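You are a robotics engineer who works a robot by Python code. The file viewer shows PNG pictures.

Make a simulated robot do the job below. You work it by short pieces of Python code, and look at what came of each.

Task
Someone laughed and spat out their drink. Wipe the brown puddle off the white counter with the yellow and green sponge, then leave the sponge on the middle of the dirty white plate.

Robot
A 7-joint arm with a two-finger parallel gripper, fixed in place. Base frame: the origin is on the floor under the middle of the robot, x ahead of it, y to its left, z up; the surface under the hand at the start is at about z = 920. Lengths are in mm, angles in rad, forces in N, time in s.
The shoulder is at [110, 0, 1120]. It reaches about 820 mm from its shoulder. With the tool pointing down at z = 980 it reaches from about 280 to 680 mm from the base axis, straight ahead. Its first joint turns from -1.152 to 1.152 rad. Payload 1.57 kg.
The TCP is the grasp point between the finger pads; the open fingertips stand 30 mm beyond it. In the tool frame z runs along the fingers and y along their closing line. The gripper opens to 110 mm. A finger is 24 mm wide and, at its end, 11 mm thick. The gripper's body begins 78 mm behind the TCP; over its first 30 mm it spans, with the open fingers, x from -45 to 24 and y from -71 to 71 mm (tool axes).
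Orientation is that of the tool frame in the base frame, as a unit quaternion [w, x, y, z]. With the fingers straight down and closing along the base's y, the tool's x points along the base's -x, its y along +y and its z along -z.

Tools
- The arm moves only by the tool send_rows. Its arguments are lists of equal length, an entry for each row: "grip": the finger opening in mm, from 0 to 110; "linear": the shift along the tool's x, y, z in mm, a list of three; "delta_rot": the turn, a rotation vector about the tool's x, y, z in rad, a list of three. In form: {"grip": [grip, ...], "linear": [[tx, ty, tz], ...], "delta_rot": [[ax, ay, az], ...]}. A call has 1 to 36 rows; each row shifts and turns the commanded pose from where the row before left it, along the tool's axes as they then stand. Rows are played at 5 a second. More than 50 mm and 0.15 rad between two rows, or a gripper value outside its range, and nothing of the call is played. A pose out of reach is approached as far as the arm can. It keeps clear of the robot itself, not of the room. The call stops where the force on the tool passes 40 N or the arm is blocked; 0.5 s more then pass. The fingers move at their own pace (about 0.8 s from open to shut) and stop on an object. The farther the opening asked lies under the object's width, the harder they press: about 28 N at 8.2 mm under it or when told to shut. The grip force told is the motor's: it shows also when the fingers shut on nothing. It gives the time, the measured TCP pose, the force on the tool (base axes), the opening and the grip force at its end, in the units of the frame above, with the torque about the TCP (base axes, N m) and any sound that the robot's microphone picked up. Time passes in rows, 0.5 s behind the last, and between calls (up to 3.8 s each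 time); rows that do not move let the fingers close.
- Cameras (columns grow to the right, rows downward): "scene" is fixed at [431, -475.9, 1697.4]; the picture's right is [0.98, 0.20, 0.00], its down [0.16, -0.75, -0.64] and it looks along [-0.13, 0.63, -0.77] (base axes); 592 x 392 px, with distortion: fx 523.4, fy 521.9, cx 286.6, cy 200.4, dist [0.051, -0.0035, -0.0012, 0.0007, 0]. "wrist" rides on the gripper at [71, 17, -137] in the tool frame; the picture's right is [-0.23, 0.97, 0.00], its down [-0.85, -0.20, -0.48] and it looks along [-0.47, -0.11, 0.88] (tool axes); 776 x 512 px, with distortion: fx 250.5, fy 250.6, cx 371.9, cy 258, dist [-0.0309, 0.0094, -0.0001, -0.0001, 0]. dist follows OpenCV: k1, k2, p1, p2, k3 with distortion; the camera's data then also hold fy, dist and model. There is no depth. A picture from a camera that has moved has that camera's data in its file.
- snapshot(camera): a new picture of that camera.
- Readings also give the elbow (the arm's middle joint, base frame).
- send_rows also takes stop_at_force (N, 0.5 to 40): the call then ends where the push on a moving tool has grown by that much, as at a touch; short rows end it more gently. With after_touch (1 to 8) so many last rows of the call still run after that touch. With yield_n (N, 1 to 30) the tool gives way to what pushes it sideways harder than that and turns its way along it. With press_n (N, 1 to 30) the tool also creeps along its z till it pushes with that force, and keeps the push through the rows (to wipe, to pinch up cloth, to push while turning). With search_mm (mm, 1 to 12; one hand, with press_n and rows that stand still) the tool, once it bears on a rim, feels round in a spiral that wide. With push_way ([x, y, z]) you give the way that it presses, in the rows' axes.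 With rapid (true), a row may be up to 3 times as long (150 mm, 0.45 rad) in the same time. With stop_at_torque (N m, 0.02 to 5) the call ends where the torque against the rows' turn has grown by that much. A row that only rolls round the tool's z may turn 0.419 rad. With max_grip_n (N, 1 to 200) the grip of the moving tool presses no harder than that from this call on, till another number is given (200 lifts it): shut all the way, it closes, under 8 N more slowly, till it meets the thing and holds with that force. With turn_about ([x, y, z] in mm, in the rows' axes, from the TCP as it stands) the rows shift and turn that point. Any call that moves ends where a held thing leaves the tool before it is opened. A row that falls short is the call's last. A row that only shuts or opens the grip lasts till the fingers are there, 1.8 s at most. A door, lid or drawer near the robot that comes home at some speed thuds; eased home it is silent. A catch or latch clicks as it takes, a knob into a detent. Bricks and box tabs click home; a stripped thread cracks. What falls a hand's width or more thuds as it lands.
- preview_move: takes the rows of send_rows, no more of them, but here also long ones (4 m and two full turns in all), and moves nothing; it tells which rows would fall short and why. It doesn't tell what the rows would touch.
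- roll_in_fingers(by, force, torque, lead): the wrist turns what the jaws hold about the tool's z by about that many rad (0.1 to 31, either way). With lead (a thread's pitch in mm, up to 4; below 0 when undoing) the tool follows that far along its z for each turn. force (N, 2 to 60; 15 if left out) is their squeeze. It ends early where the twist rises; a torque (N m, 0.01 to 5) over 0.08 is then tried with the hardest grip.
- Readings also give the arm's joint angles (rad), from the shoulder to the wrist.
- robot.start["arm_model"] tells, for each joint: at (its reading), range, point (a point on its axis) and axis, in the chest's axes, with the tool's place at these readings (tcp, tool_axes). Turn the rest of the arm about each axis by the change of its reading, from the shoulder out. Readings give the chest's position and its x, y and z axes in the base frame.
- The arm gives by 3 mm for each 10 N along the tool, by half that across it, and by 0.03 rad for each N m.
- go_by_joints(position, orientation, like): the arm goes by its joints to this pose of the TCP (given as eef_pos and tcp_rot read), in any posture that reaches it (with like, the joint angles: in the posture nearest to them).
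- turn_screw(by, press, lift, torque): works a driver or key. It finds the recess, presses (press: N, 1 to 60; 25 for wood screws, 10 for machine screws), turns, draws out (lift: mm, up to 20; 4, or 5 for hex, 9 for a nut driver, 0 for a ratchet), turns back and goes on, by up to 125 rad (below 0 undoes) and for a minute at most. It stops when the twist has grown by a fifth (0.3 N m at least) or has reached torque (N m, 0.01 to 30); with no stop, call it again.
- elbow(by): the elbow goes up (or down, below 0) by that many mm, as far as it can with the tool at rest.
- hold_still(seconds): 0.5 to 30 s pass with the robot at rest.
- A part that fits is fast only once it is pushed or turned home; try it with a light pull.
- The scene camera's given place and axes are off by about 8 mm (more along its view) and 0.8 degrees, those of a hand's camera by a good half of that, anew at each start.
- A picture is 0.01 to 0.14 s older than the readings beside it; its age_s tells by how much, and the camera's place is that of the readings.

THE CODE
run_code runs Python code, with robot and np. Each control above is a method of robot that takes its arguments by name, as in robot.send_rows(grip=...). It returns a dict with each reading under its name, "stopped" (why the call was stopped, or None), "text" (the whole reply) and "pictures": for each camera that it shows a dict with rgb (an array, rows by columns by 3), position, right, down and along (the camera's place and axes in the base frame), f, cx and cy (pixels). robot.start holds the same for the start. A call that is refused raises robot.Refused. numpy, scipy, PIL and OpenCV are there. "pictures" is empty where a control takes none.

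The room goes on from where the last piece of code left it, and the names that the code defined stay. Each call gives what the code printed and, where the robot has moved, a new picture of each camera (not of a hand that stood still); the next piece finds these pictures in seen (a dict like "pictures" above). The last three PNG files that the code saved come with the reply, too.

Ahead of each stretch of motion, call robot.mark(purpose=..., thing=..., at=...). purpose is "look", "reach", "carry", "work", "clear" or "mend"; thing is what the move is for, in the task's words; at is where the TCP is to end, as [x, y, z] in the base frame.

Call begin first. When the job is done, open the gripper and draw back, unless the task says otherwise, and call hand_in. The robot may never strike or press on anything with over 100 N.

Request:
begin()

```text
The code runs in /workdir/runs/start0.
time: 0.0
eef_pos: [346.3, 192.6, 1132.6]
tcp_rot: [-0.001, 0.0, 1.0, 0.0]
force: [-0.1, -0.5, 0.4]
ft_torque: [0.01, -0.04, 0.03]
width: 110.1
grasp_force: 0.0
joint angles: [-0.819, 0.129, 0.023, 1.887, -0.003, 1.126, 0.841]
elbow: [154.9, 50.0, 1449.2]
chest position: [110.6, 0.5, 1120.4]
chest axes: [[1.0, -0.0002, 0.0], [0.0002, 1.0, 0.0], [0.0, 0.0, 1.0]]
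at 0 s; pictures: scene, wrist
```

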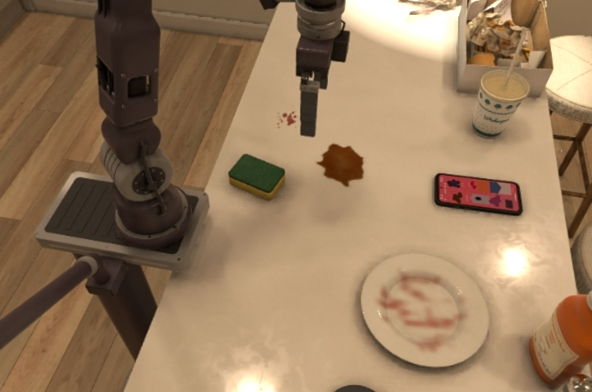

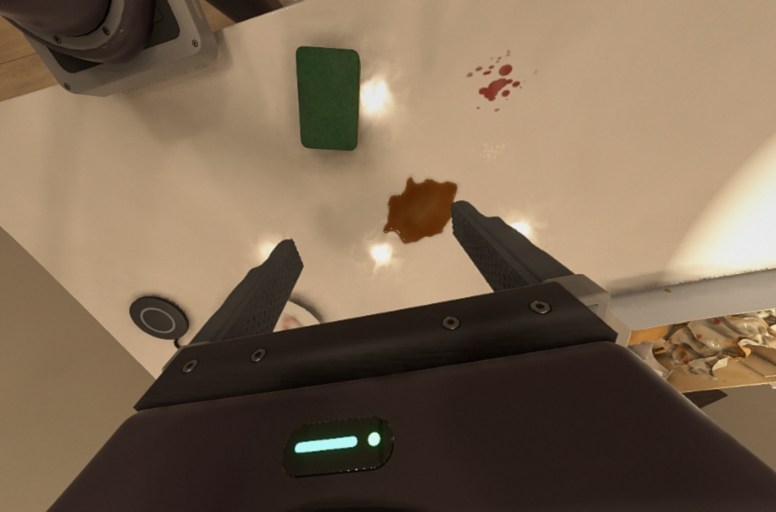

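```python
import numpy as np, cv2
from PIL import Image
st=robot.start
print({k:(v if k not in('pictures',) else None) for k,v in st.items()})
for k,p in st['pictures'].items():
    print(k,{a:b for a,b in p.items() if a!='rgb'})
Image.fromarray(st['pictures']['scene']['rgb']).resize((592*3,392*3),Image.LANCZOS).save('s.png')
Image.fromarray(st['pictures']['wrist']['rgb']).resize((776*2,512*2),Image.LANCZOS).save('w.png')
```

```text
{'stopped': None, 'text': 'time: 0.0\neef_pos: [346.3, 192.6, 1132.6]\ntcp_rot: [-0.001, 0.0, 1.0, 0.0]\nforce: [-0.1, -0.5, 0.4]\nft_torque: [0.01, -0.04, 0.03]\nwidth: 110.1\ngrasp_force: 0.0\njoint angles: [-0.819, 0.129, 0.023, 1.887, -0.003, 1.126, 0.841]\nelbow: [154.9, 50.0, 1449.2]\nchest position: [110.6, 0.5, 1120.4]\nchest axes: [[1.0, -0.0002, 0.0], [0.0002, 1.0, 0.0], [0.0, 0.0, 1.0]]', 'time': 0.0, 'eef_pos': [346.3, 192.6, 1132.6], 'tcp_rot': [-0.001, 0.0, 1.0, 0.0], 'force': [-0.1, -0.5, 0.4], 'ft_torque': [0.01, -0.04, 0.03], 'width': 110.1, 'grasp_force': 0.0, 'joint angles': [-0.819, 0.129, 0.023, 1.887, -0.003, 1.126, 0.841], 'elbow': [154.9, 50.0, 1449.2], 'chest position': [110.6, 0.5, 1120.4], 'chest axes': [[1.0, -0.0002, 0.0], [0.0002, 1.0, 0.0], [0.0, 0.0, 1.0]], 'pictures': None, 'arm_model': {'at': [-0.81786, 0.12828, 0.02234, 1.8867, -0.00314, 1.12661, 0.8416], 'range': [[-1.11701, 1.11701], [-1.46608, 2.05949], [-2.56563, 2.56563], [0.03491, 2.56563], [-2.86234, 2.86234], [-2.00713, 2.00713], [-3.00197, 3.00197]], 'point': [[0.0, 0.0, -114.0], [0.0, 0.0, 0.0], [8.8, 9.4, 100.1], [47.3, 51.3, 330.2], [101.9, 112.4, 321.0], [236.2, 193.0, 249.8], [236.2, 193.0, 185.8]], 'axis': [[0.0, 0.0, -1.0], [-0.7297, 0.6837, 0.0], [0.0875, 0.0934, 0.9918], [-0.7447, 0.6673, 0.0029], [0.6016, 0.6733, -0.4298], [-0.7457, 0.6663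, 0.0], [0.0, 0.0, -1.0]], 'slides': [False, False, False, False, False, False, False], 'tcp': [236.2, 193.0, 12.8], 'tool_axes': [[-1.0, 0.0001, 0.0], [0.0001, 1.0, 0.0], [0.0, 0.0, -1.0]]}}
scene {'position': array([ 431. , -475.9, 1697.4]), 'right': array([0.979, 0.204, 0.   ]), 'down': array([ 0.1569, -0.753 , -0.6391]), 'along': array([-0.1304,  0.6256, -0.7691]), 'f': 523.4, 'cx': 286.6, 'cy': 200.4, 'fy': 521.9, 'dist': array([ 0.051 , -0.0035, -0.0012,  0.0007,  0.    ]), 'model': 'radial', 'age_s': 0.022}
wrist {'position': array([ 274.2,  209.3, 1270.7]), 'right': array([2.280e-01, 9.737e-01, 2.000e-04]), 'down': array([ 0.8548, -0.2003,  0.4787]), 'along': array([ 0.4662, -0.109 , -0.878 ]), 'f': 250.5, 'cx': 371.9, 'cy': 258.0, 'fy': 250.6, 'dist': array([-0.0309,  0.0094, -0.0001, -0.0001,  0.    ]), 'model': 'radial', 'age_s': 0.017}
at 0 s; pictures: s.png, w.png
```

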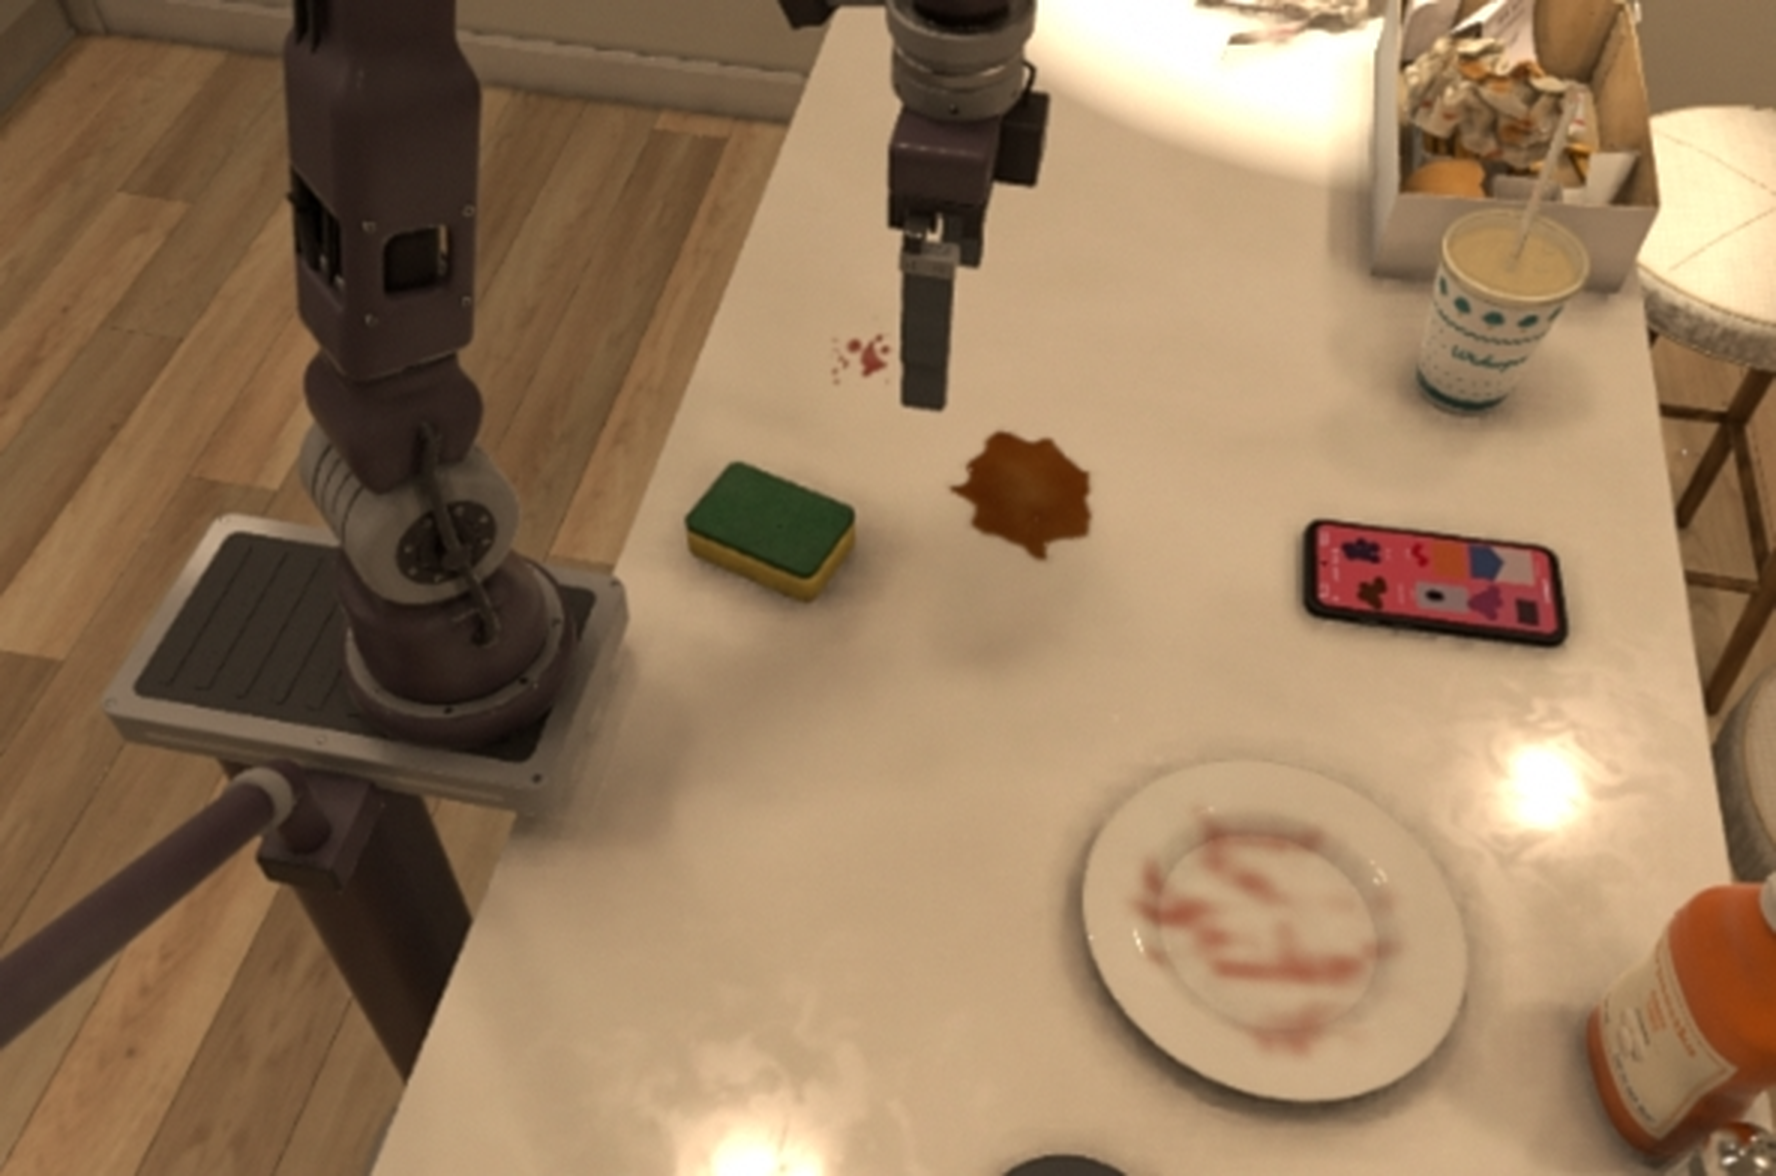

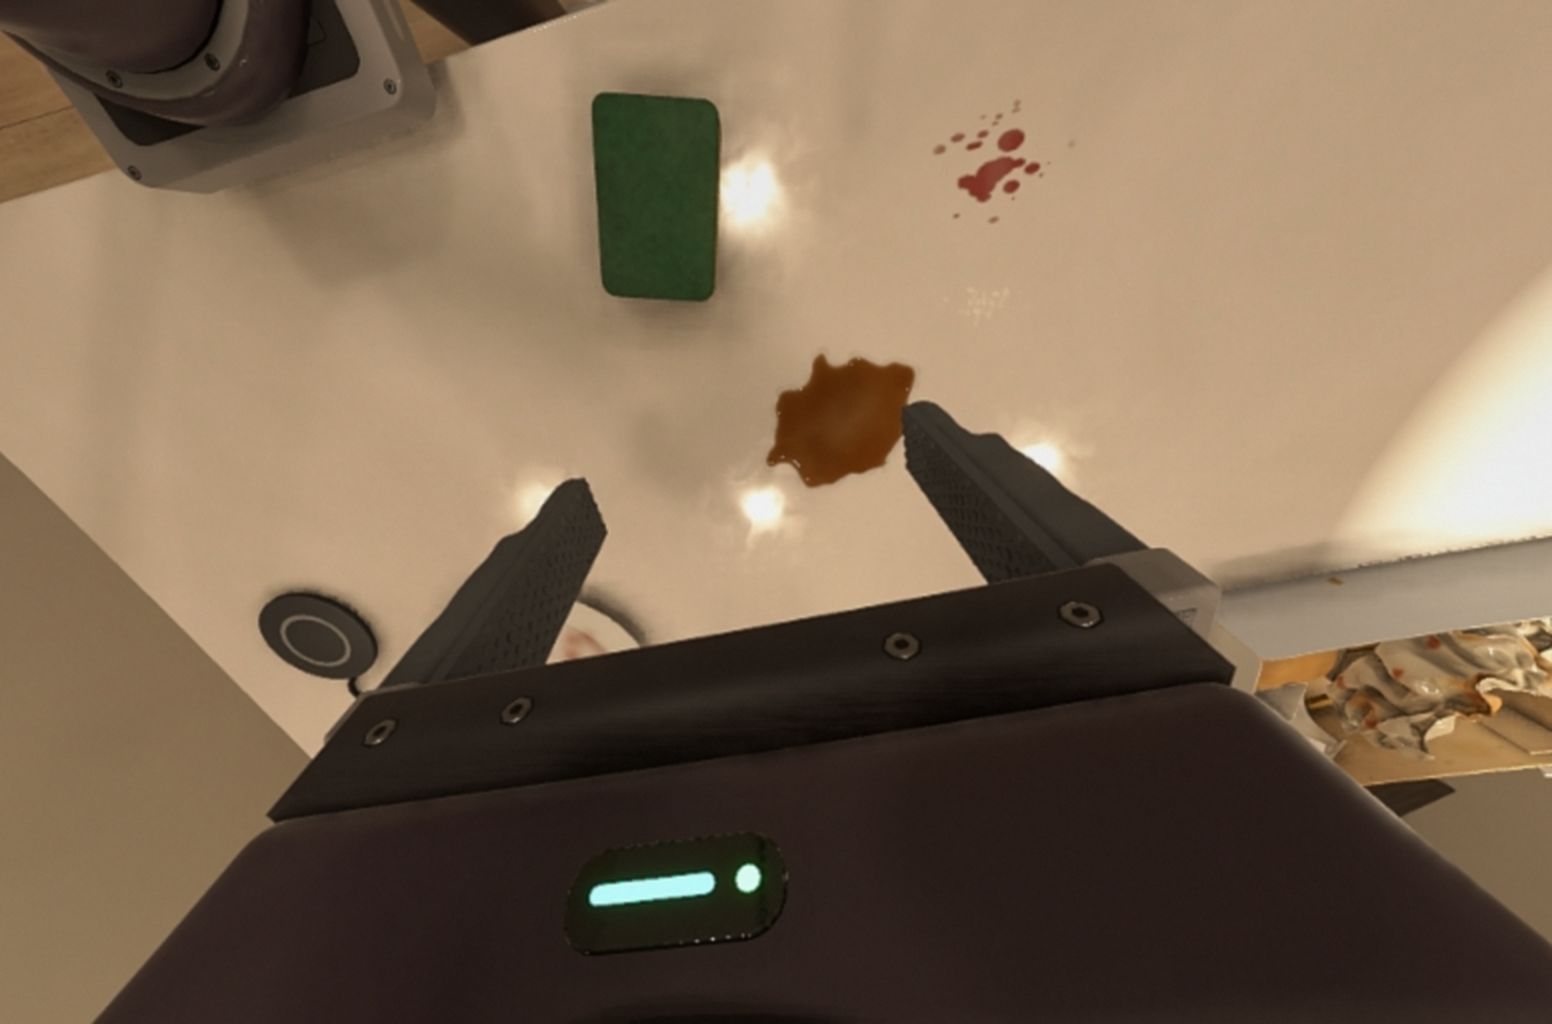

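```python
from scipy.spatial.transform import Rotation as Rot
def ray(p,u,v):
    K=np.array([[p['f'],0,p['cx']],[0,p.get('fy',p['f']),p['cy']],[0,0,1]])
    x,y=cv2.undistortPoints(np.array([[[u,v]]],float),K,np.array(p['dist']))[0,0]
    d=x*np.array(p['right'])+y*np.array(p['down'])+np.array(p['along'])
    return np.array(p['position']),d/np.linalg.norm(d)
def onz(p,u,v,z):
    o,d=ray(p,u,v); return o+d*(z-o[2])/d[2]
def tri(*rs):
    A=np.zeros((3,3));b=np.zeros(3)
    for o,d in rs:
        M=np.eye(3)-np.outer(d,d);A+=M;b+=M@o
    X=np.linalg.solve(A,b)
    return X,[np.linalg.norm(np.cross(X-o,d)) for o,d in rs]
def proj(p,X):
    X=np.atleast_2d(X)-np.array(p['position'])
    c=np.stack([X@p['right'],X@p['down'],X@p['along']],1)
    K=np.array([[p['f'],0,p['cx']],[0,p.get('fy',p['f']),p['cy']],[0,0,1]])
    return cv2.projectPoints(c,np.zeros(3),np.zeros(3),K,np.array(p['dist']))[0][:,0]
S0=st['pictures']['scene'];W0=st['pictures']['wrist']
np.set_printoptions(precision=1,suppress=True)
def s3(u,v): return ((u+.5)/3-.5,(v+.5)/3-.5)
def w2(u,v): return ((u+.5)/2-.5,(v+.5)/2-.5)
prs={'red dot':((853,345),(939,149)),'red big':((873,358),(990,177)),'spike S':((1042,556),(770,461)),'spike W':((953,488),(821,354)),
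'sp1':((684,520),(592,92)),'sp2':((736,459),(720,98)),'sp3':((858,510),(714,302)),'sp4':((809,579),(603,295))}
for k,(a,b) in prs.items():
    X,e=tri(ray(S0,*s3(*a)),ray(W0,*w2(*b)))
    print(k,X,np.array(e),onz(S0,*s3(*a),920),onz(W0,*w2(*b),920))
def masks(p):
    hsv=cv2.cvtColor(p['rgb'],cv2.COLOR_RGB2HSV)
    g=(hsv[...,0]>35)&(hsv[...,0]<90)&(hsv[...,1]>70)
    b=(hsv[...,0]>7)&(hsv[...,0]<20)&(hsv[...,1]>170)
    return g,b
def comp(m,uv):
    n,l=cv2.connectedComponents(m.astype(np.uint8)); mm=(l==l[int(uv[1]),int(uv[0])]).astype(np.uint8)
    c=cv2.findContours(mm,cv2.RETR_EXTERNAL,cv2.CHAIN_APPROX_NONE)[0]
    return max(c,key=len)[:,0]
for p,gs,bs in((S0,(257,172),(342,165)),(W0,(328,100),(420,210))):
    g,b=masks(p)
    c=comp(g,gs)
    for z in (945,950,955):
        P=np.array([onz(p,u,v,z) for u,v in c]); print(z,cv2.minAreaRect(P[:,:2].astype(np.float32)))
    c=comp(b,bs);P=np.array([onz(p,u,v,920) for u,v in c]);print('puddle',P.min(0),P.max(0),P.mean(0))
pl=[(1084,905),(1240,760),(1467,960),(1310,1101),(1130,1020),(1400,825),(1130,805),(1420,1060)]
for z in(920,935,945):
    P=np.array([onz(S0,*s3(*a),z) for a in pl])[:,:2]
    A=np.c_[2*P,np.ones(len(P))];s=np.linalg.lstsq(A,(P**2).sum(1),rcond=None)[0];print('plate',z,s[:2],np.sqrt(s[2]+s[0]**2+s[1]**2))
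for k,a in {'phone':(1305,600),'phone2':(1310,520),'cup':(1465,390),'bottle':(1660,1110),'charger':(1065,1160)}.items(): print(k,onz(S0,*s3(*a),920))
im=Image.fromarray(S0['rgb']);im.crop((215,130,385,215)).resize((1700,850),Image.BICUBIC).save('s.png')
```

```text
red dot [ 260.2  301.  1006.7] [3.5 3.5] [242.6 399.5 920. ] [251.1 330.1 920. ]
red big [270.8 339.6 964.3] [1.1 1.1] [260.  388.4 920. ] [271.5 358.9 920. ]
spike S [408.5 196.6 945.5] [0.4 0.4] [408.  219.7 920. ] [418.5 195.4 920. ]
spike W [343.6 242.3 948.1] [0.2 0.2] [340.2 269.1 920. ] [349.9 245.2 920. ]
sp1 [191.2 154.3 974.7] [4.4 4.4] [168.1 202.7 920. ] [181.2 144.7 920. ]
sp2 [208.7 212.  976.2] [3.3 3.3] [187.6 265.9 920. ] [200.1 212.9 920. ]
sp3 [294.3 186.2 975.2] [3. 3.] [280.7 235.7 920. ] [301.6 182.8 920. ]
sp4 [276.6 127.1 971.1] [3.4 3.4] [262.1 168.9 920. ] [280.9 114.  920. ]
945 ((230.82293701171875, 193.99632263183594), (64.14884948730469, 93.4522933959961), 72.9608154296875)
950 ((232.1531524658203, 189.5445556640625), (63.7225456237793, 92.83125305175781), 72.9608383178711)
955 ((233.4833984375, 185.0928497314453), (63.2962532043457, 92.21025085449219), 72.96083068847656)
puddle [341.9 218.9 920. ] [433.3 329.  920. ] [389. 273. 920.]
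945 ((243.1234893798828, 166.06924438476562), (64.70320892333984, 96.10106658935547), 73.25369262695312)
950 ((243.60057067871094, 166.73291015625), (63.70991516113281, 94.62576293945312), 73.25369262695312)
955 ((244.07762145996094, 167.3965606689453), (62.71662521362305, 93.15048217773438), 73.2536849975586)
puddle [351.4 194.4 920. ] [445.8 305.  920. ] [398.6 250.5 920. ]
plate 920 [566.1 -18.9] 102.44072010509525
plate 935 [563.5 -27.7] 100.4641175818422
plate 945 [561.7 -33.6] 99.14638256622214
phone [577.8 216.3 920. ]
phone2 [579.  287.9 920. ]
cup [683.3 439.1 920. ]
bottle [757.9 -86.6 920. ]
charger [ 471.3 -175.   920. ]
at 0 s; pictures: s.png
```

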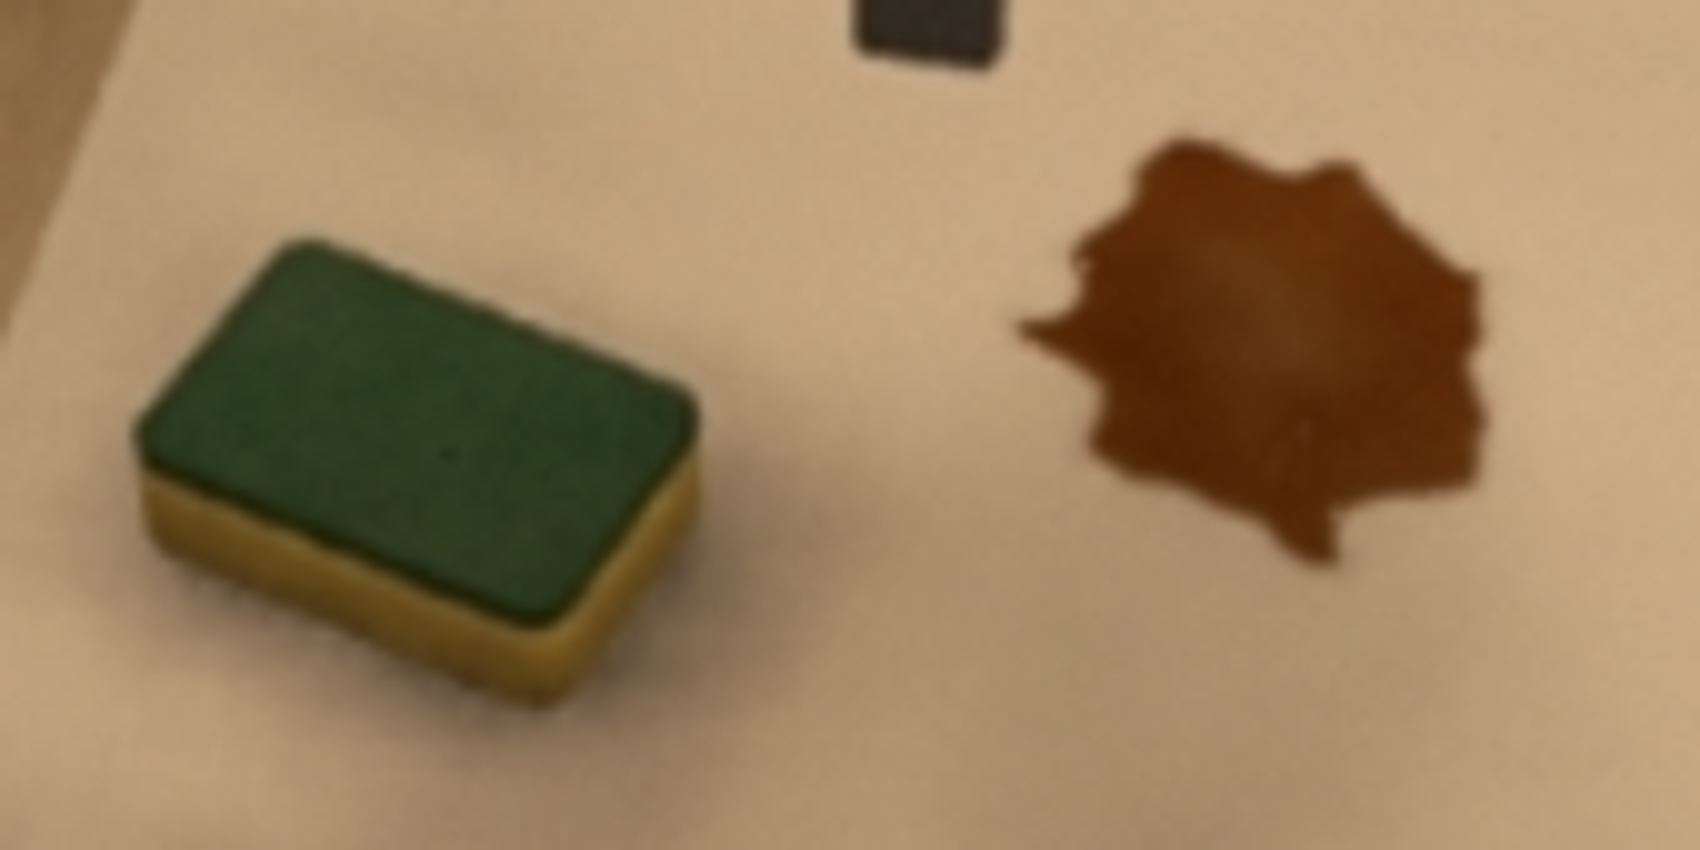

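```python
R0=np.diag([-1.,1,-1])
def Rz(deg): return Rot.from_euler('z',deg,degrees=True).as_matrix()@R0
def q2R(q): return Rot.from_quat([q[1],q[2],q[3],q[0]]).as_matrix()
cur={'p':np.array(st['eef_pos']),'R':q2R(st['tcp_rot']),'g':110.}
def rows(poses,p=None,R=None):
    p=cur['p'] if p is None else p; R=cur['R'] if R is None else R
    g=[];l=[];d=[]
    for P,Rn,G in poses:
        P=np.array(P,float)
        l.append((R.T@(P-p)).tolist()); d.append(Rot.from_matrix(R.T@Rn).as_rotvec().tolist()); g.append(float(G)); p,R=P,Rn
    return dict(grip=g,linear=l,delta_rot=d)
def ease(n): 
    t=np.arange(1,n+1)/n; return .5-.5*np.cos(np.pi*t)
def bez(ctrl,t):
    c=[np.array(x,float) for x in ctrl]
    while len(c)>1: c=[a*(1-t)+b*t for a,b in zip(c[:-1],c[1:])]
    return c[0]
def path(ctrl,R1,g1,n,R_=None,g0=None):
    Ra=cur['R'] if R_ is None else R_; g0=cur['g'] if g0 is None else g0
    rv=Rot.from_matrix(Ra.T@R1).as_rotvec()
    return [(bez(ctrl,t),Ra@Rot.from_rotvec(rv*t).as_matrix(),g0+(g1-g0)*t) for t in ease(n)]
def go(poses,**kw):
    r=robot.send_rows(**rows(poses),**kw)
    cur['p']=np.array(r['eef_pos']);cur['R']=q2R(r['tcp_rot']);cur['g']=poses[-1][2]
    print(r['text']); return r
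print('tip proj',proj(S0,[[346.3-12,192.6-66,1102.6],[346.3+12,192.6-66,1102.6],[346.3,192.6-55,1102.6]]),'seen',s3(902,404),s3(944,409))
print('wrist tip proj',(proj(W0,[[346.3-12,192.6-55,1102.6],[346.3+12,192.6-55,1102.6],[346.3-12,192.6+55,1102.6],[346.3+12,192.6+55,1102.6]])+.5)*2)
ps=path([cur['p'],[260,171,1110],[244,167,1015]],Rz(-16.8),92,8)
print(robot.preview_move(**rows(ps+[([244,167,960],Rz(-16.8),92),([244,167,1000],Rz(-16.8),60),([390,180,960],Rz(-16.8),60),([400,330,960],Rz(-16.8),60),([570,-45,1000],Rz(-16.8),60)]))['text'])
```

```text
tip proj [[304.1 145.7]
 [318.7 147.8]
 [312.6 142.1]] seen (300.3333333333333, 134.33333333333334) (314.3333333333333, 136.0)
wrist tip proj [[591.9 476.9]
 [614.6 531.9]
 [893.1 409.9]
 [899.1 472.5]]
would fall short: row 9 (row 9: joint 1, 4 at its end (1 is at the shoulder); short by 27.0 mm and 0.0 rad; another posture of the arm reaches the last pose)
at 0 s; pictures: scene, wrist
```

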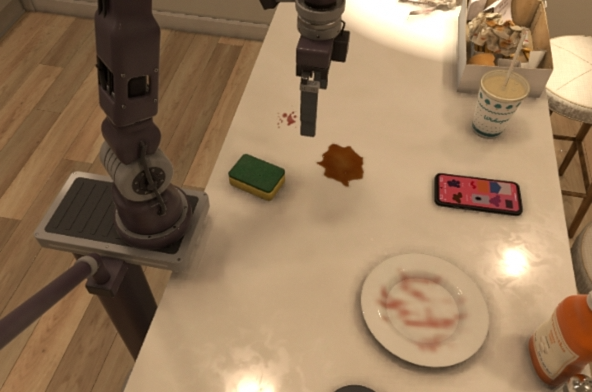

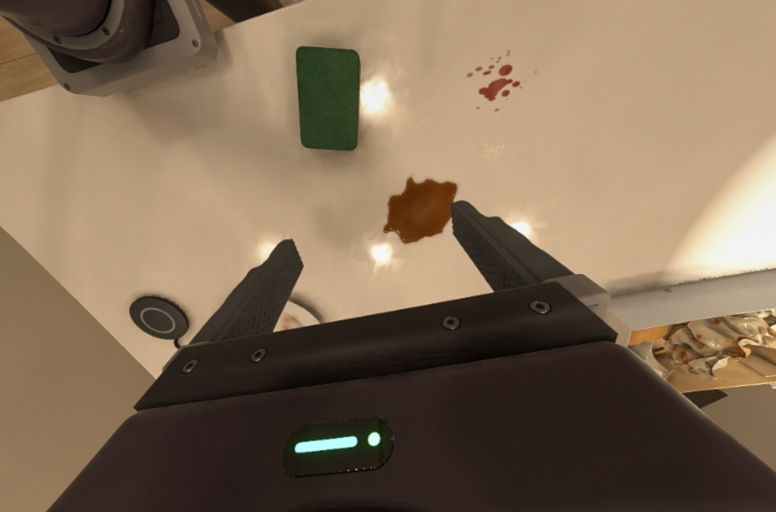

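```python
from scipy.optimize import least_squares
am=st['arm_model'];q0=np.array(am['at']);rng=np.array(am['range']);PT=np.array(am['point']);AX=np.array(am['axis']);AX/=np.linalg.norm(AX,axis=1)[:,None]
CH=np.array([110.1,-0.4,1119.8])
def fk(q,full=False):
    R=np.eye(3);t=np.zeros(3);pts=[]
    for i in range(7):
        pts.append(R@PT[i]+t+CH)
        Ri=Rot.from_rotvec(AX[i]*(q[i]-q0[i])).as_matrix()
        t=t+R@(PT[i]-Ri@PT[i]);R=R@Ri
    P=R@np.array(am['tcp'])+t+CH;Rt=R@np.array(am['tool_axes']).T
    return (P,Rt,np.array(pts)) if full else (P,Rt)
def ik(P,R,qi):
    def f(q):
        p,r=fk(q);return np.r_[p-P,200*Rot.from_matrix(r@R.T).as_rotvec(),0.05*(q-qi)]
    s=least_squares(f,np.clip(qi,rng[:,0]+1e-4,rng[:,1]-1e-4),bounds=(rng[:,0],rng[:,1]))
    return s.x,np.linalg.norm(s.fun[:3]),np.linalg.norm(s.fun[3:6])/200
np.set_printoptions(precision=3,suppress=True)
for P in ([244,167,1015],[244,167,985],[244,167,960],[258,163,960],[268,160,960]):
    q,e,a=ik(np.array(P,float),Rz(-16.8),q0);print(P,q,e,a,np.linalg.norm(fk(q,True)[2][5]-CH))
for P in ([244,167,1015],[244,167,985],[244,167,962],[258,163,962]):
    print(P,robot.preview_move(**rows(path([cur['p'],[260,171,1110],P],Rz(-16.8),92,10)))['text'])
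```

```text
[244, 167, 1015] [-1.064  0.115  0.054  2.513 -0.013  0.514  1.422] 1.829437887164124e-05 1.8228176570970856e-07 251.85080613099979
[244, 167, 985] [-1.117  0.225 -0.006  2.566  0.008  0.352  1.397] 0.29060081706291724 0.0020912409243407735 238.13968738202226
[244, 167, 960] [-1.117  0.337 -0.036  2.566  0.116  0.252  1.264] 2.3912415731502157 0.02028504394788756 233.19318665799108
[258, 163, 960] [-1.117  0.344 -0.087  2.563  0.124  0.238  1.207] 2.1499459768522562e-05 2.4954689107105765e-07 233.52480073351254
[268, 160, 960] [-1.117  0.358 -0.147  2.53   0.2    0.262  1.079] 1.7047179560555858e-05 1.600039611512496e-07 237.9504773655262
[244, 167, 1015] every row is in reach
[244, 167, 985] every row is in reach
[244, 167, 962] would fall short: row 9 (row 9: joint 1, 4 at its end (1 is at the shoulder); short by 11.0 mm and 0.017 rad; another posture of the arm reaches the last pose)
[258, 163, 962] every row is in reach
at 0 s; pictures: scene, wrist
```

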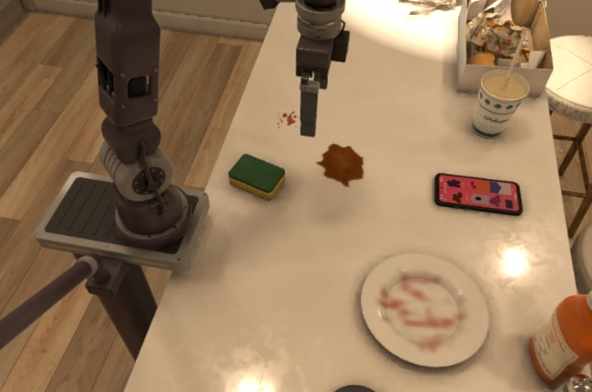

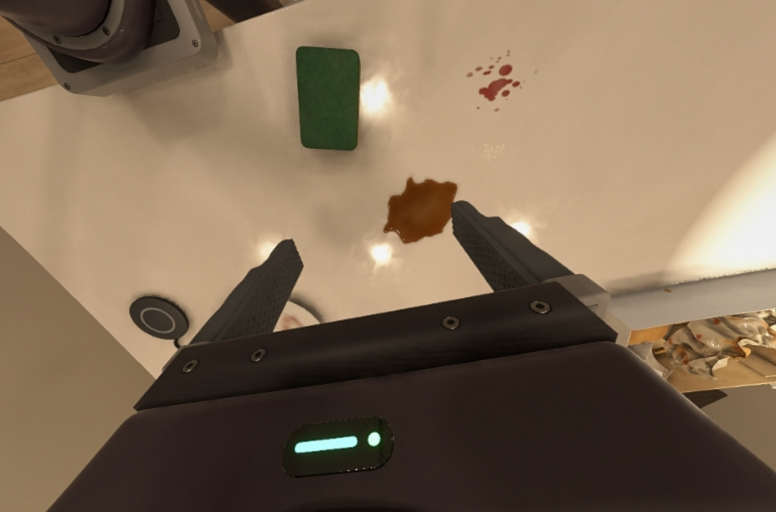

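```python
np.set_printoptions(precision=1,suppress=True)
def RT(yaw,lean=6.): return Rot.from_euler('z',yaw,degrees=True).as_matrix()@Rot.from_euler('y',lean,degrees=True).as_matrix()@R0
Rg=RT(-16.8)
G=np.array([246,166,961.]);pre=G-55*Rg[:,2]
ps=path([cur['p'],[265,168,1115],pre],Rg,92,8)
t=robot.preview_move(**rows(ps+[(G-30*Rg[:,2],Rg,92),(G,Rg,92),(G+[0,0,-4],Rg,92)]))['text'];print(t)
if 'every row is in reach' in t:
    robot.mark(purpose='reach',thing='yellow and green sponge',at=G.tolist())
    r=go(ps)
```

```text
every row is in reach
time: 2.1
eef_pos: [251.1, 165.7, 1016.8]
tcp_rot: [-0.052, 0.147, 0.988, 0.007]
force: [0.5, -0.2, 0.0]
ft_torque: [0.01, 0.03, -0.01]
width: 91.8
grasp_force: 0.0
joint angles: [-0.89, 0.15, 0.089, 2.429, 0.15, 0.6, 1.147]
elbow: [159.4, 61.0, 1450.2]
joints allow a turn about the tool's z of: [1.92, -5.061]
chest position: [110.6, 0.5, 1120.4]
chest axes: [[1.0, 0.0, 0.0], [0.0, 1.0, 0.0], [0.0, 0.0, 1.0]]
at 2 s; pictures: scene, wrist
```

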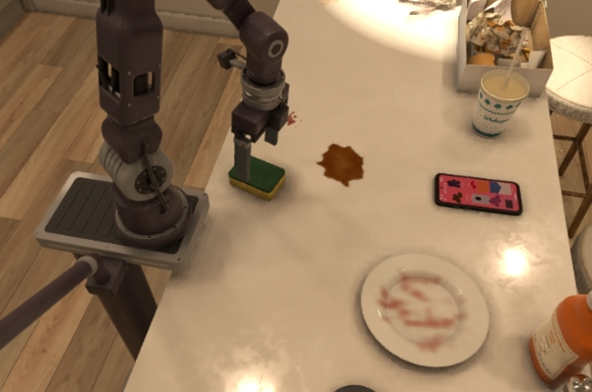

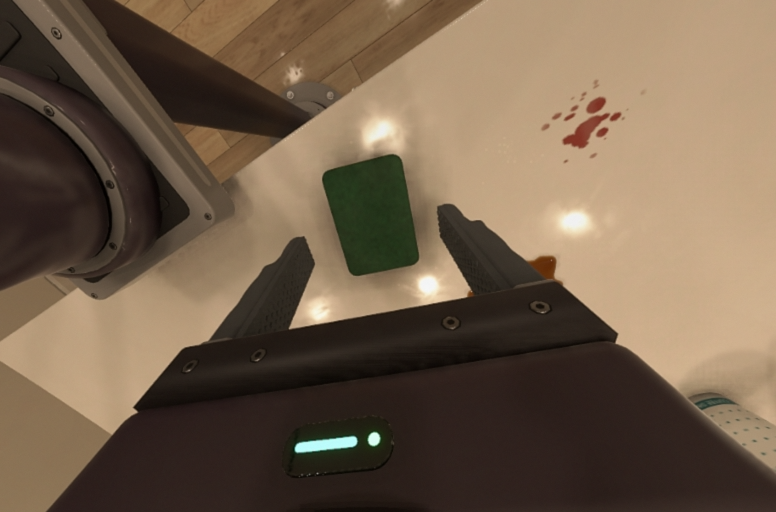

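```python
W1=seen['wrist'];S1=seen['scene']
for z in (944,948,952,956,960):
    out=[]
    for p,gs in((W0,(328,100)),(W1,(370,215))):
        c=comp(masks(p)[0],gs);P=np.array([onz(p,u,v,z) for u,v in c]);rr=cv2.minAreaRect(P[:,:2].astype(np.float32));out.append(np.r_[rr[0],rr[1],rr[2]])
    print(z,*out)
def redc(p,uv):
    rgb=p['rgb'].astype(float);m=(rgb[...,1]/(rgb[...,0]+1)<0.62)
    n,l=cv2.connectedComponents(m.astype(np.uint8));ys,xs=np.nonzero(l==l[uv[1],uv[0]]);return xs.mean(),ys.mean(),len(xs)
for a,b in (((505,70),(596,105)),((494,89),(584,131)),((505,93),(602,132))):
    A=redc(W0,a);B=redc(W1,b);print(A,B,tri(ray(W0,*A[:2]),ray(W1,*B[:2])))
Image.fromarray(W1['rgb']).crop((250,120,520,320)).resize((1350,1000),Image.BICUBIC).save('w.png')
```

```text
944 [243.  165.9  64.9  96.4  73.3] [246.7 166.4  66.5  98.   73.1]
948 [243.4 166.5  64.1  95.2  73.3] [245.9 166.9  65.2  96.1  73.1]
952 [243.8 167.   63.3  94.   73.3] [245.1 167.5  64.   94.3  73.1]
956 [244.2 167.5  62.5  92.9  73.3] [244.2 168.1  62.8  92.5  73.1]
960 [244.6 168.1  61.7  91.7  73.3] [243.4 168.7  61.5  90.7  73.1]
(np.float64(505.247311827957), np.float64(69.74193548387096), 93) (np.float64(595.6910112359551), np.float64(104.93820224719101), 178) (array([256.6, 367.3, 926.7]), [np.float64(0.5294710370585334), np.float64(0.5294710370585577)])
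(np.float64(493.7582781456954), np.float64(88.20860927152317), 302) (np.float64(583.8758992805756), np.float64(131.52877697841726), 556) (array([271.5, 354.4, 927.1]), [np.float64(0.35471275936739444), np.float64(0.3547127593673497)])
(np.float64(505.10714285714283), np.float64(92.92857142857143), 28) (np.float64(601.8833333333333), np.float64(131.65), 60) (array([279.1, 367.6, 926.7]), [np.float64(0.3128507962021897), np.float64(0.31285079620234746)])
at 2 s; pictures: w.png
```

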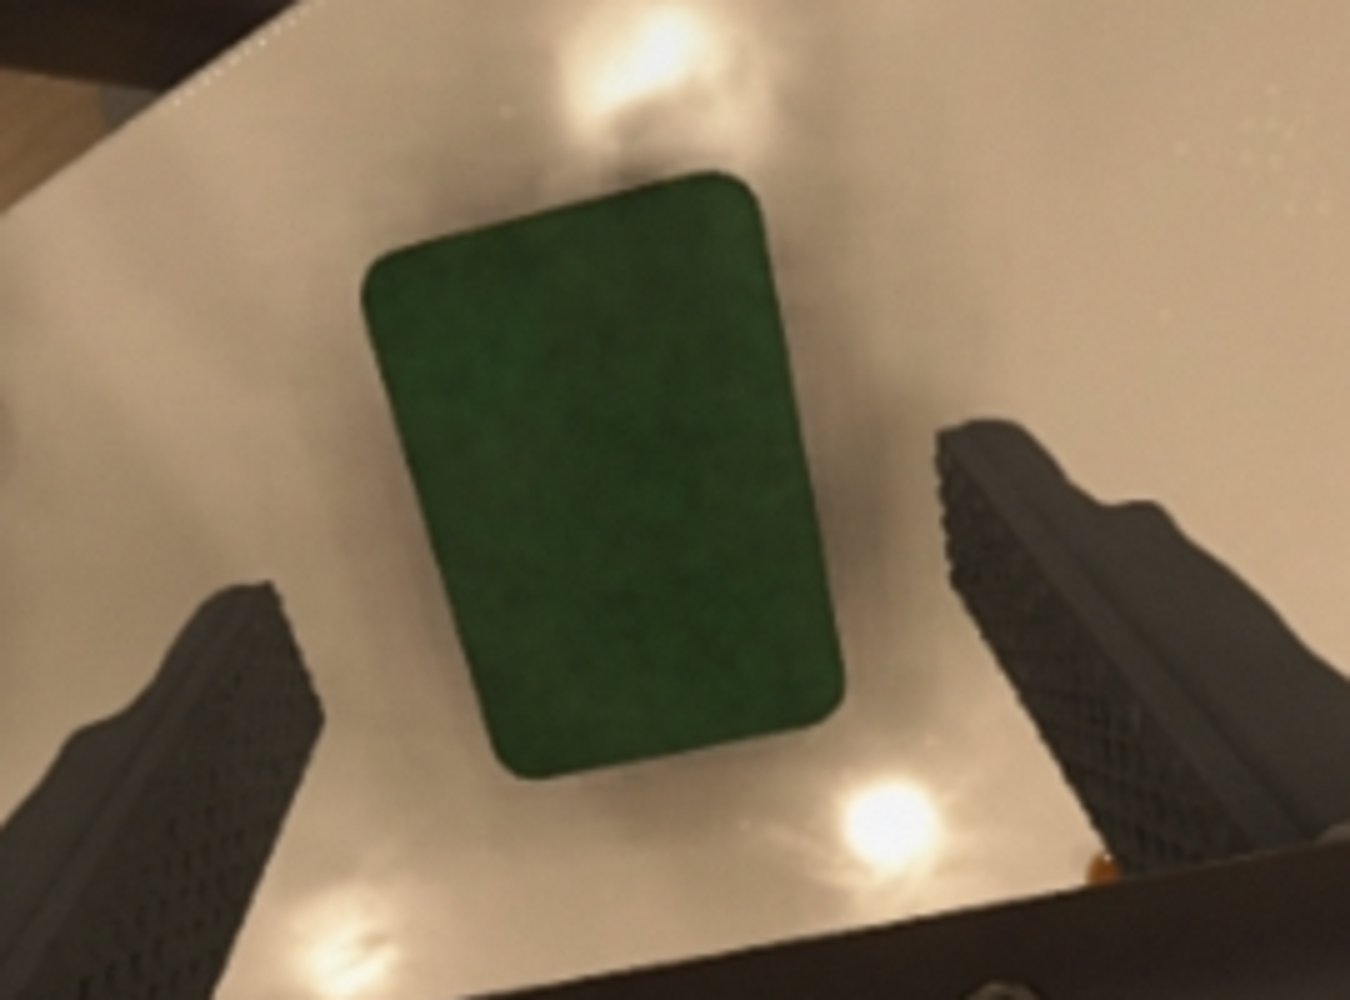

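```python
def c5(u,v): return (250+(u+.5)/5-.5,120+(v+.5)/5-.5)
def totool(X): return cur['R'].T@(X-cur['p'])
for a,b in (((272,583),(938,430)),((324,718),(951,577))):
    for zt in (15,20,25,30):
        o=[]
        for px in (a,b):
            O,d=ray(W1,*c5(*px));O=totool(O);d=cur['R'].T@d;o.append(O+d*(zt-O[2])/d[2])
        print(zt,o[0],o[1],np.linalg.norm(o[0]-o[1]).round(1))
print('sponge top in tool',totool(np.array([244.2,168,956])))
```

```text
15 [ 17.1 -42.5  15. ] [17.7 45.2 15. ] 87.6
20 [ 15.3 -44.4  20. ] [15.9 46.1 20. ] 90.5
25 [ 13.5 -46.3  25. ] [14.1 47.1 25. ] 93.4
30 [ 11.7 -48.3  30. ] [12.3 48.  30. ] 96.3
15 [ -3.9 -42.7  15. ] [-2.5 44.7 15. ] 87.4
20 [ -6.4 -44.6  20. ] [-5.  45.6 20. ] 90.3
25 [ -8.9 -46.6  25. ] [-7.5 46.6 25. ] 93.2
30 [-11.4 -48.5  30. ] [-9.9 47.5 30. ] 96.0
sponge top in tool [ 0.9  0.3 61.2]
at 2 s; pictures: none, as the robot has not moved
```

```python
G=np.array([248.5,165.8,961.])
robot.mark(purpose='reach',thing='yellow and green sponge',at=G.tolist())
ps=path([cur['p'],G],Rg,84,5)+[(G,Rg,52)]
r=go(ps)
```

```text
time: 4.2
eef_pos: [248.6, 166.8, 961.5]
tcp_rot: [-0.053, 0.144, 0.988, 0.009]
force: [-0.6, -0.1, 1.7]
ft_torque: [0.04, 0.04, 0.02]
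width: 53.8
grasp_force: 5.5
joint angles: [-0.874, 0.342, 0.12, 2.52, 0.199, 0.318, 1.089]
elbow: [197.1, 105.1, 1430.3]
joints allow a turn about the tool's z of: [2.094, -4.363]
chest position: [110.6, 0.5, 1120.4]
chest axes: [[1.0, 0.0, 0.0], [0.0, 1.0, 0.0], [0.0, 0.0, 1.0]]
at 4 s; pictures: scene, wrist
```

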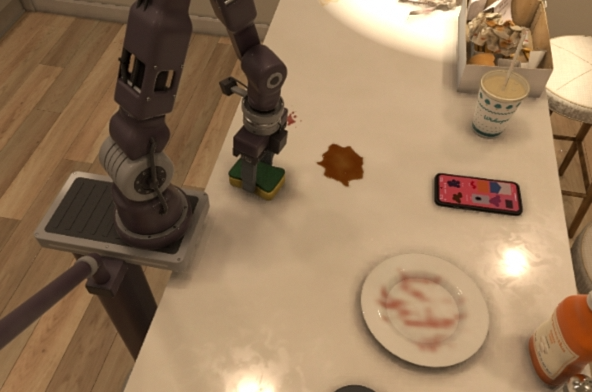

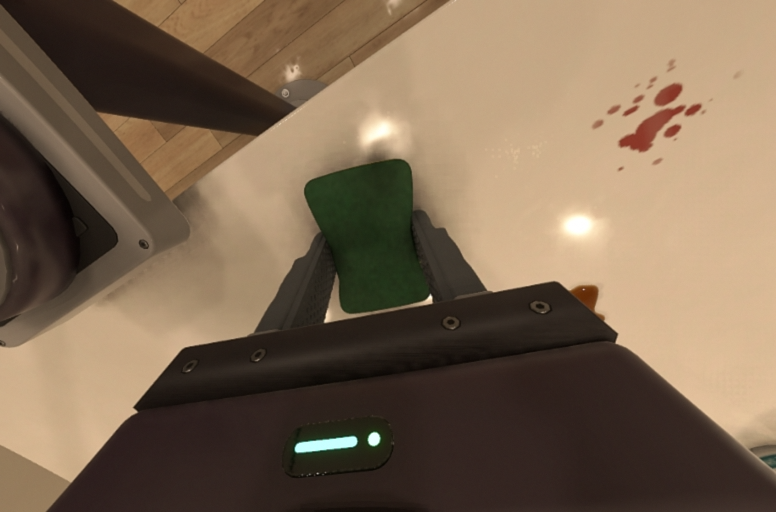

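```python
W2=seen['wrist'];S2=seen['scene']
c=comp(masks(W0)[1],(420,210));PUD=np.array([onz(W0,u,v,927) for u,v in c])[:,:2]+[3,0]
print(PUD.min(0),PUD.max(0),cv2.contourArea(PUD.astype(np.float32)))
for yaw in (-30,-17,0,15,30):
    a=np.radians(yaw);ex=np.array([np.cos(a),np.sin(a)]);ey=np.array([-np.sin(a),np.cos(a)])
    d=PUD-[398,250];print(yaw,np.array([(d@ex).min(),(d@ex).max(),(d@ey).min(),(d@ey).max()]))
# correct the scene camera by a small turn, from known points
c=comp(masks(S0)[1],(342,165))
K3=[([421,195.5,920],s3(1042,556)),([351.5,244.5,920],s3(953,488)),([274.5,354.4,920],s3(873,358)),([346.3,192.6-66,1102.6],s3(923,407))]
g=comp(masks(S0)[0],(257,172));K3.append(([246.5,167,949],tuple((g.max(0)+g.min(0))/2-[0,.7])))
def adj(p,x):
    Rr=Rot.from_rotvec(x[:3]).as_matrix();n=dict(p)
    for k in('right','down','along'): n[k]=Rr@p[k]
    n['position']=p['position']+x[3:];return n
f=lambda x:np.r_[np.concatenate([proj(adj(S0,x),np.array(P,float))[0]-uv for P,uv in K3]),x[:3]/0.014,x[3:]/8]
s=least_squares(f,np.zeros(6),x_scale=[.01]*3+[5]*3);XS=s.x;print(XS[:3]*57.3,XS[3:],s.fun)
SC=adj(S0,XS)
for z in(935,940,945):
    P=np.array([onz(SC,*s3(*a),z) for a in pl])[:,:2]
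    A=np.c_[2*P,np.ones(len(P))];s=np.linalg.lstsq(A,(P**2).sum(1),rcond=None)[0];print('plate',z,s[:2],np.sqrt(s[2]+s[0]**2+s[1]**2))
def top(p,z=920,x0=280,x1=520,y0=120,y1=380,k=4):
    xs=np.arange(x0,x1,1/k);ys=np.arange(y1,y0,-1/k);X,Y=np.meshgrid(xs,ys)
    uv=proj(p,np.c_[X.ravel(),Y.ravel(),np.full(X.size,z)]).astype(np.float32).reshape(*X.shape,2)
    im=cv2.remap(p['rgb'],uv[...,0],uv[...,1],cv2.INTER_CUBIC)
    for x in range(int(np.ceil(x0/50)*50),x1,50): cv2.putText(im,str(x),(int((x-x0)*k),14),0,.5,(0,0,255),1);cv2.line(im,(int((x-x0)*k),0),(int((x-x0)*k),25),(0,0,255))
    for y in range(int(np.ceil(y0/50)*50),y1,50): cv2.putText(im,str(y),(0,int((y1-y)*k)),0,.5,(0,0,255),1);cv2.line(im,(0,int((y1-y)*k)),(25,int((y1-y)*k)),(0,0,255))
    return im
im=top(SC)
cv2.polylines(im,[np.c_[(PUD[:,0]-280)*4,(380-PUD[:,1])*4].astype(np.int32)],True,(0,255,0))
Image.fromarray(im).save('t.png')
Image.fromarray(S2['rgb']).crop((205,125,305,215)).resize((1000,900),Image.BICUBIC).save('s.png')
```

```text
[352.9 194.7] [445.3 303.1] 6285.547606667271
-30 [-46.5  54.7 -44.7  46.9]
-17 [-41.4  52.7 -47.2  46.8]
0 [-45.1  47.3 -55.3  53.1]
15 [-45.2  46.3 -58.6  56.3]
30 [-42.1  48.6 -57.9  56.2]
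[-0.7 -0.7  0.1] [ 3.2 -2.  -4.7] [ 0.7  0.1 -0.6 -0.8 -0.3  0.7 -0.1  0.4  0.4 -0.3 -0.9 -0.8  0.1  0.4
 -0.3 -0.6]
plate 935 [573.5 -44.6] 99.05844454026224
plate 940 [572.5 -47.4] 98.40475165513404
plate 945 [571.6 -50.3] 97.7510587700054
at 4 s; pictures: t.png, s.png
```

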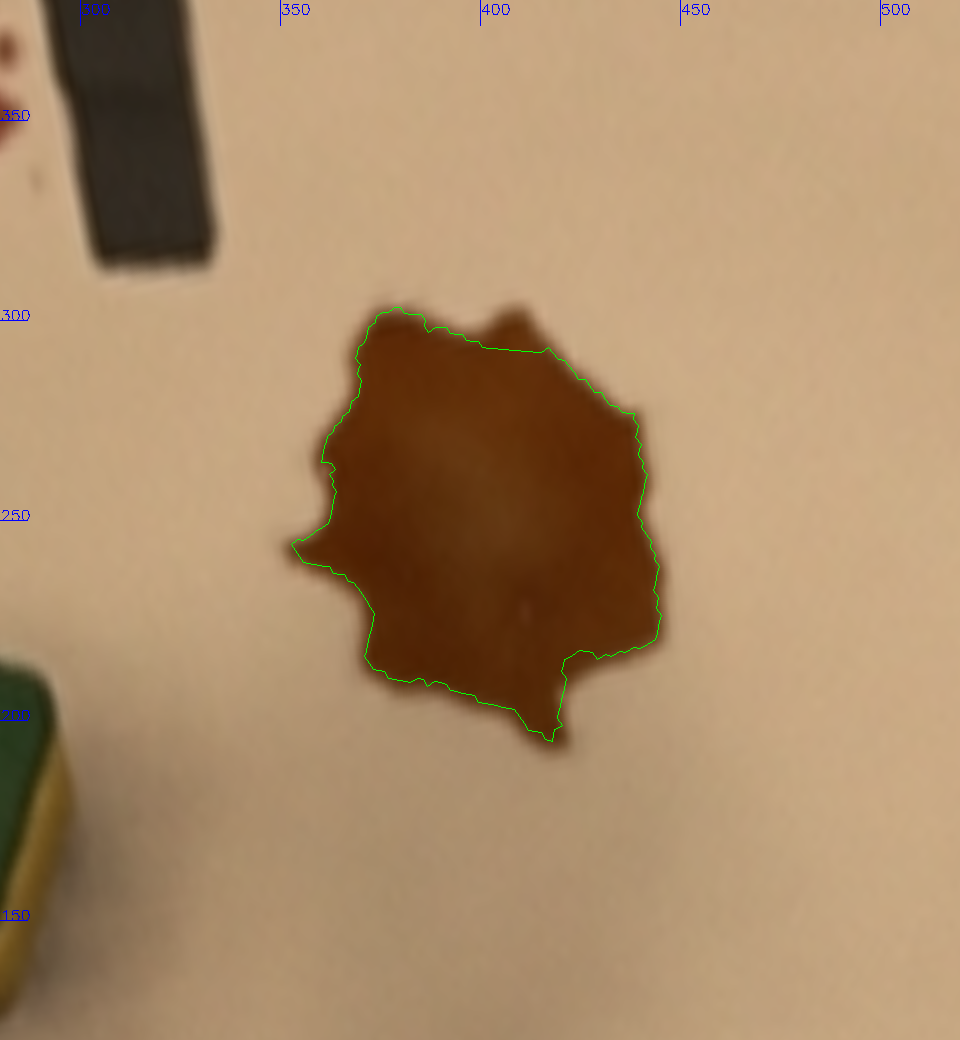

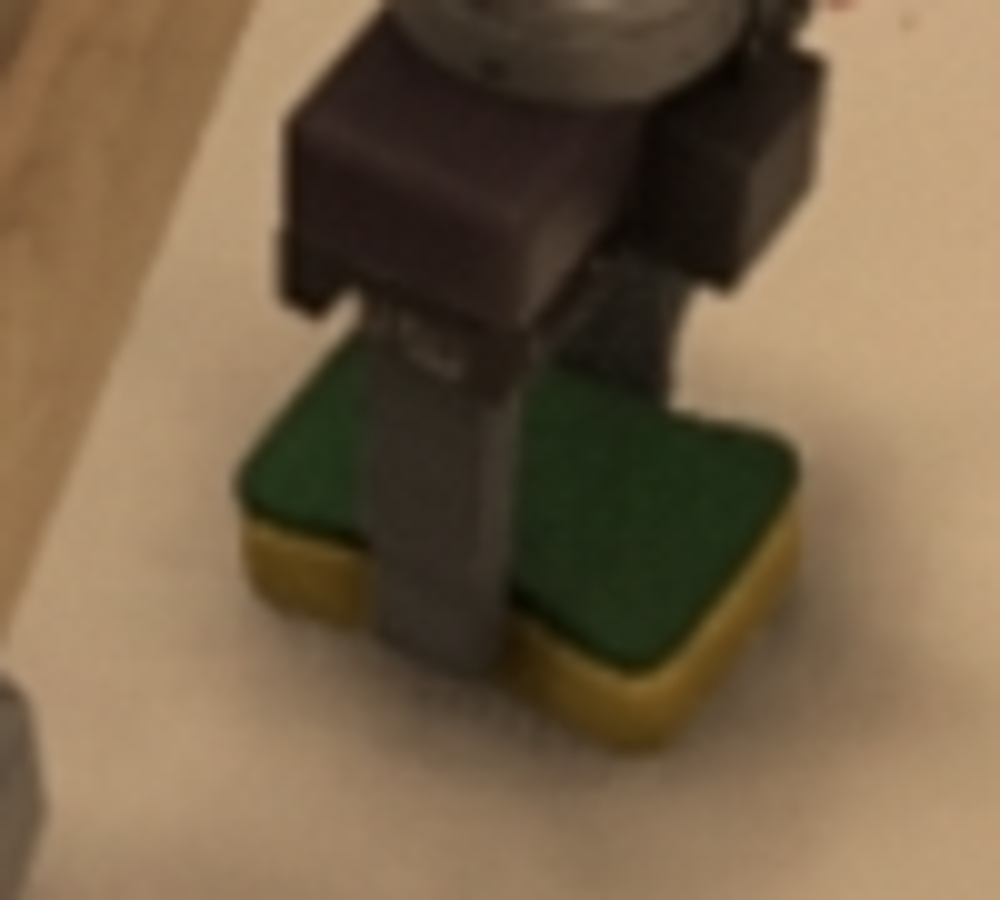

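```python
Rw=RT(0)
A=np.array([382,160,961.])
p0=cur['p'].copy()
ps=[(p0,cur['R'],44)]+path([p0,p0+[10,0,40],A+[-15,0,40],A],Rw,44,9,g0=44)
t=robot.preview_move(**rows(ps+[(A+[0,165,-3],Rw,44),(A+[45,165,-3],Rw,44),(A+[45,0,-3],Rw,44)]))['text'];print(t)
if 'every row is in reach' in t:
    robot.mark(purpose='carry',thing='sponge to the brown puddle',at=A.tolist())
    r=go(ps)
    Image.fromarray(r['pictures']['scene']['rgb']).crop((270,120,400,230)).resize((1040,880),Image.BICUBIC).save('s.png')
```

```text
every row is in reach
time: 7.0
eef_pos: [383.6, 157.3, 961.2]
tcp_rot: [-0.051, 0.003, 0.999, 0.001]
force: [-1.7, 0.1, 2.0]
ft_torque: [0.03, 0.02, 0.01]
width: 46.1
grasp_force: 7.3
joint angles: [-0.538, 0.518, 0.117, 2.114, 0.007, 0.59, 0.642]
elbow: [271.8, 99.4, 1397.0]
joints allow a turn about the tool's z of: [2.967, -4.887]
chest position: [110.6, 0.5, 1120.4]
chest axes: [[1.0, 0.0, 0.0], [0.0, 1.0, 0.0], [0.0, 0.0, 1.0]]
Traceback (most recent call last):
  File "code10", line 10, in <module>
    Image.fromarray(r['pictures']['scene']['rgb']).crop((270,120,400,230)).resize((1040,880),Image.BICUBIC).save('s.png')
                    ~~~~~~~~~~~~~^^^^^^^^^
KeyError: 'scene'
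at 7 s; pictures: scene, wrist
```

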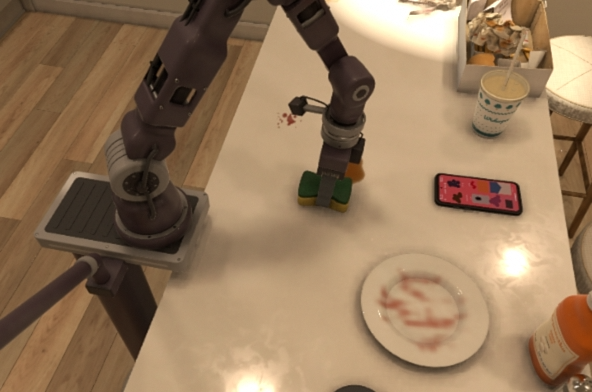

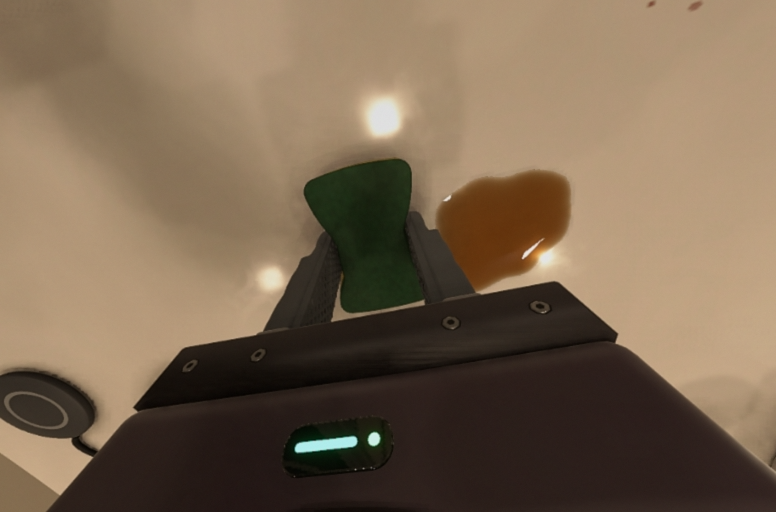

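```python
W3=seen['wrist'];S3=seen['scene']
def ov(im,x0=280,y1=380,k=4):
    cv2.polylines(im,[np.c_[(PUD[:,0]-x0)*k,(y1-PUD[:,1])*k].astype(np.int32)],True,(0,255,0));return im
def wadj(p):
    n=dict(p);n['position']=p['position']+cur['R']@np.array([-3.5,-.5,7]);return n
Image.fromarray(np.hstack([ov(top(adj(S3,XS))),ov(top(wadj(W3)))])).save('t.png')
Image.fromarray(S3['rgb']).crop((270,120,400,230)).resize((1040,880),Image.BICUBIC).save('s.png')
```

```text
at 7 s; pictures: t.png, s.png
```

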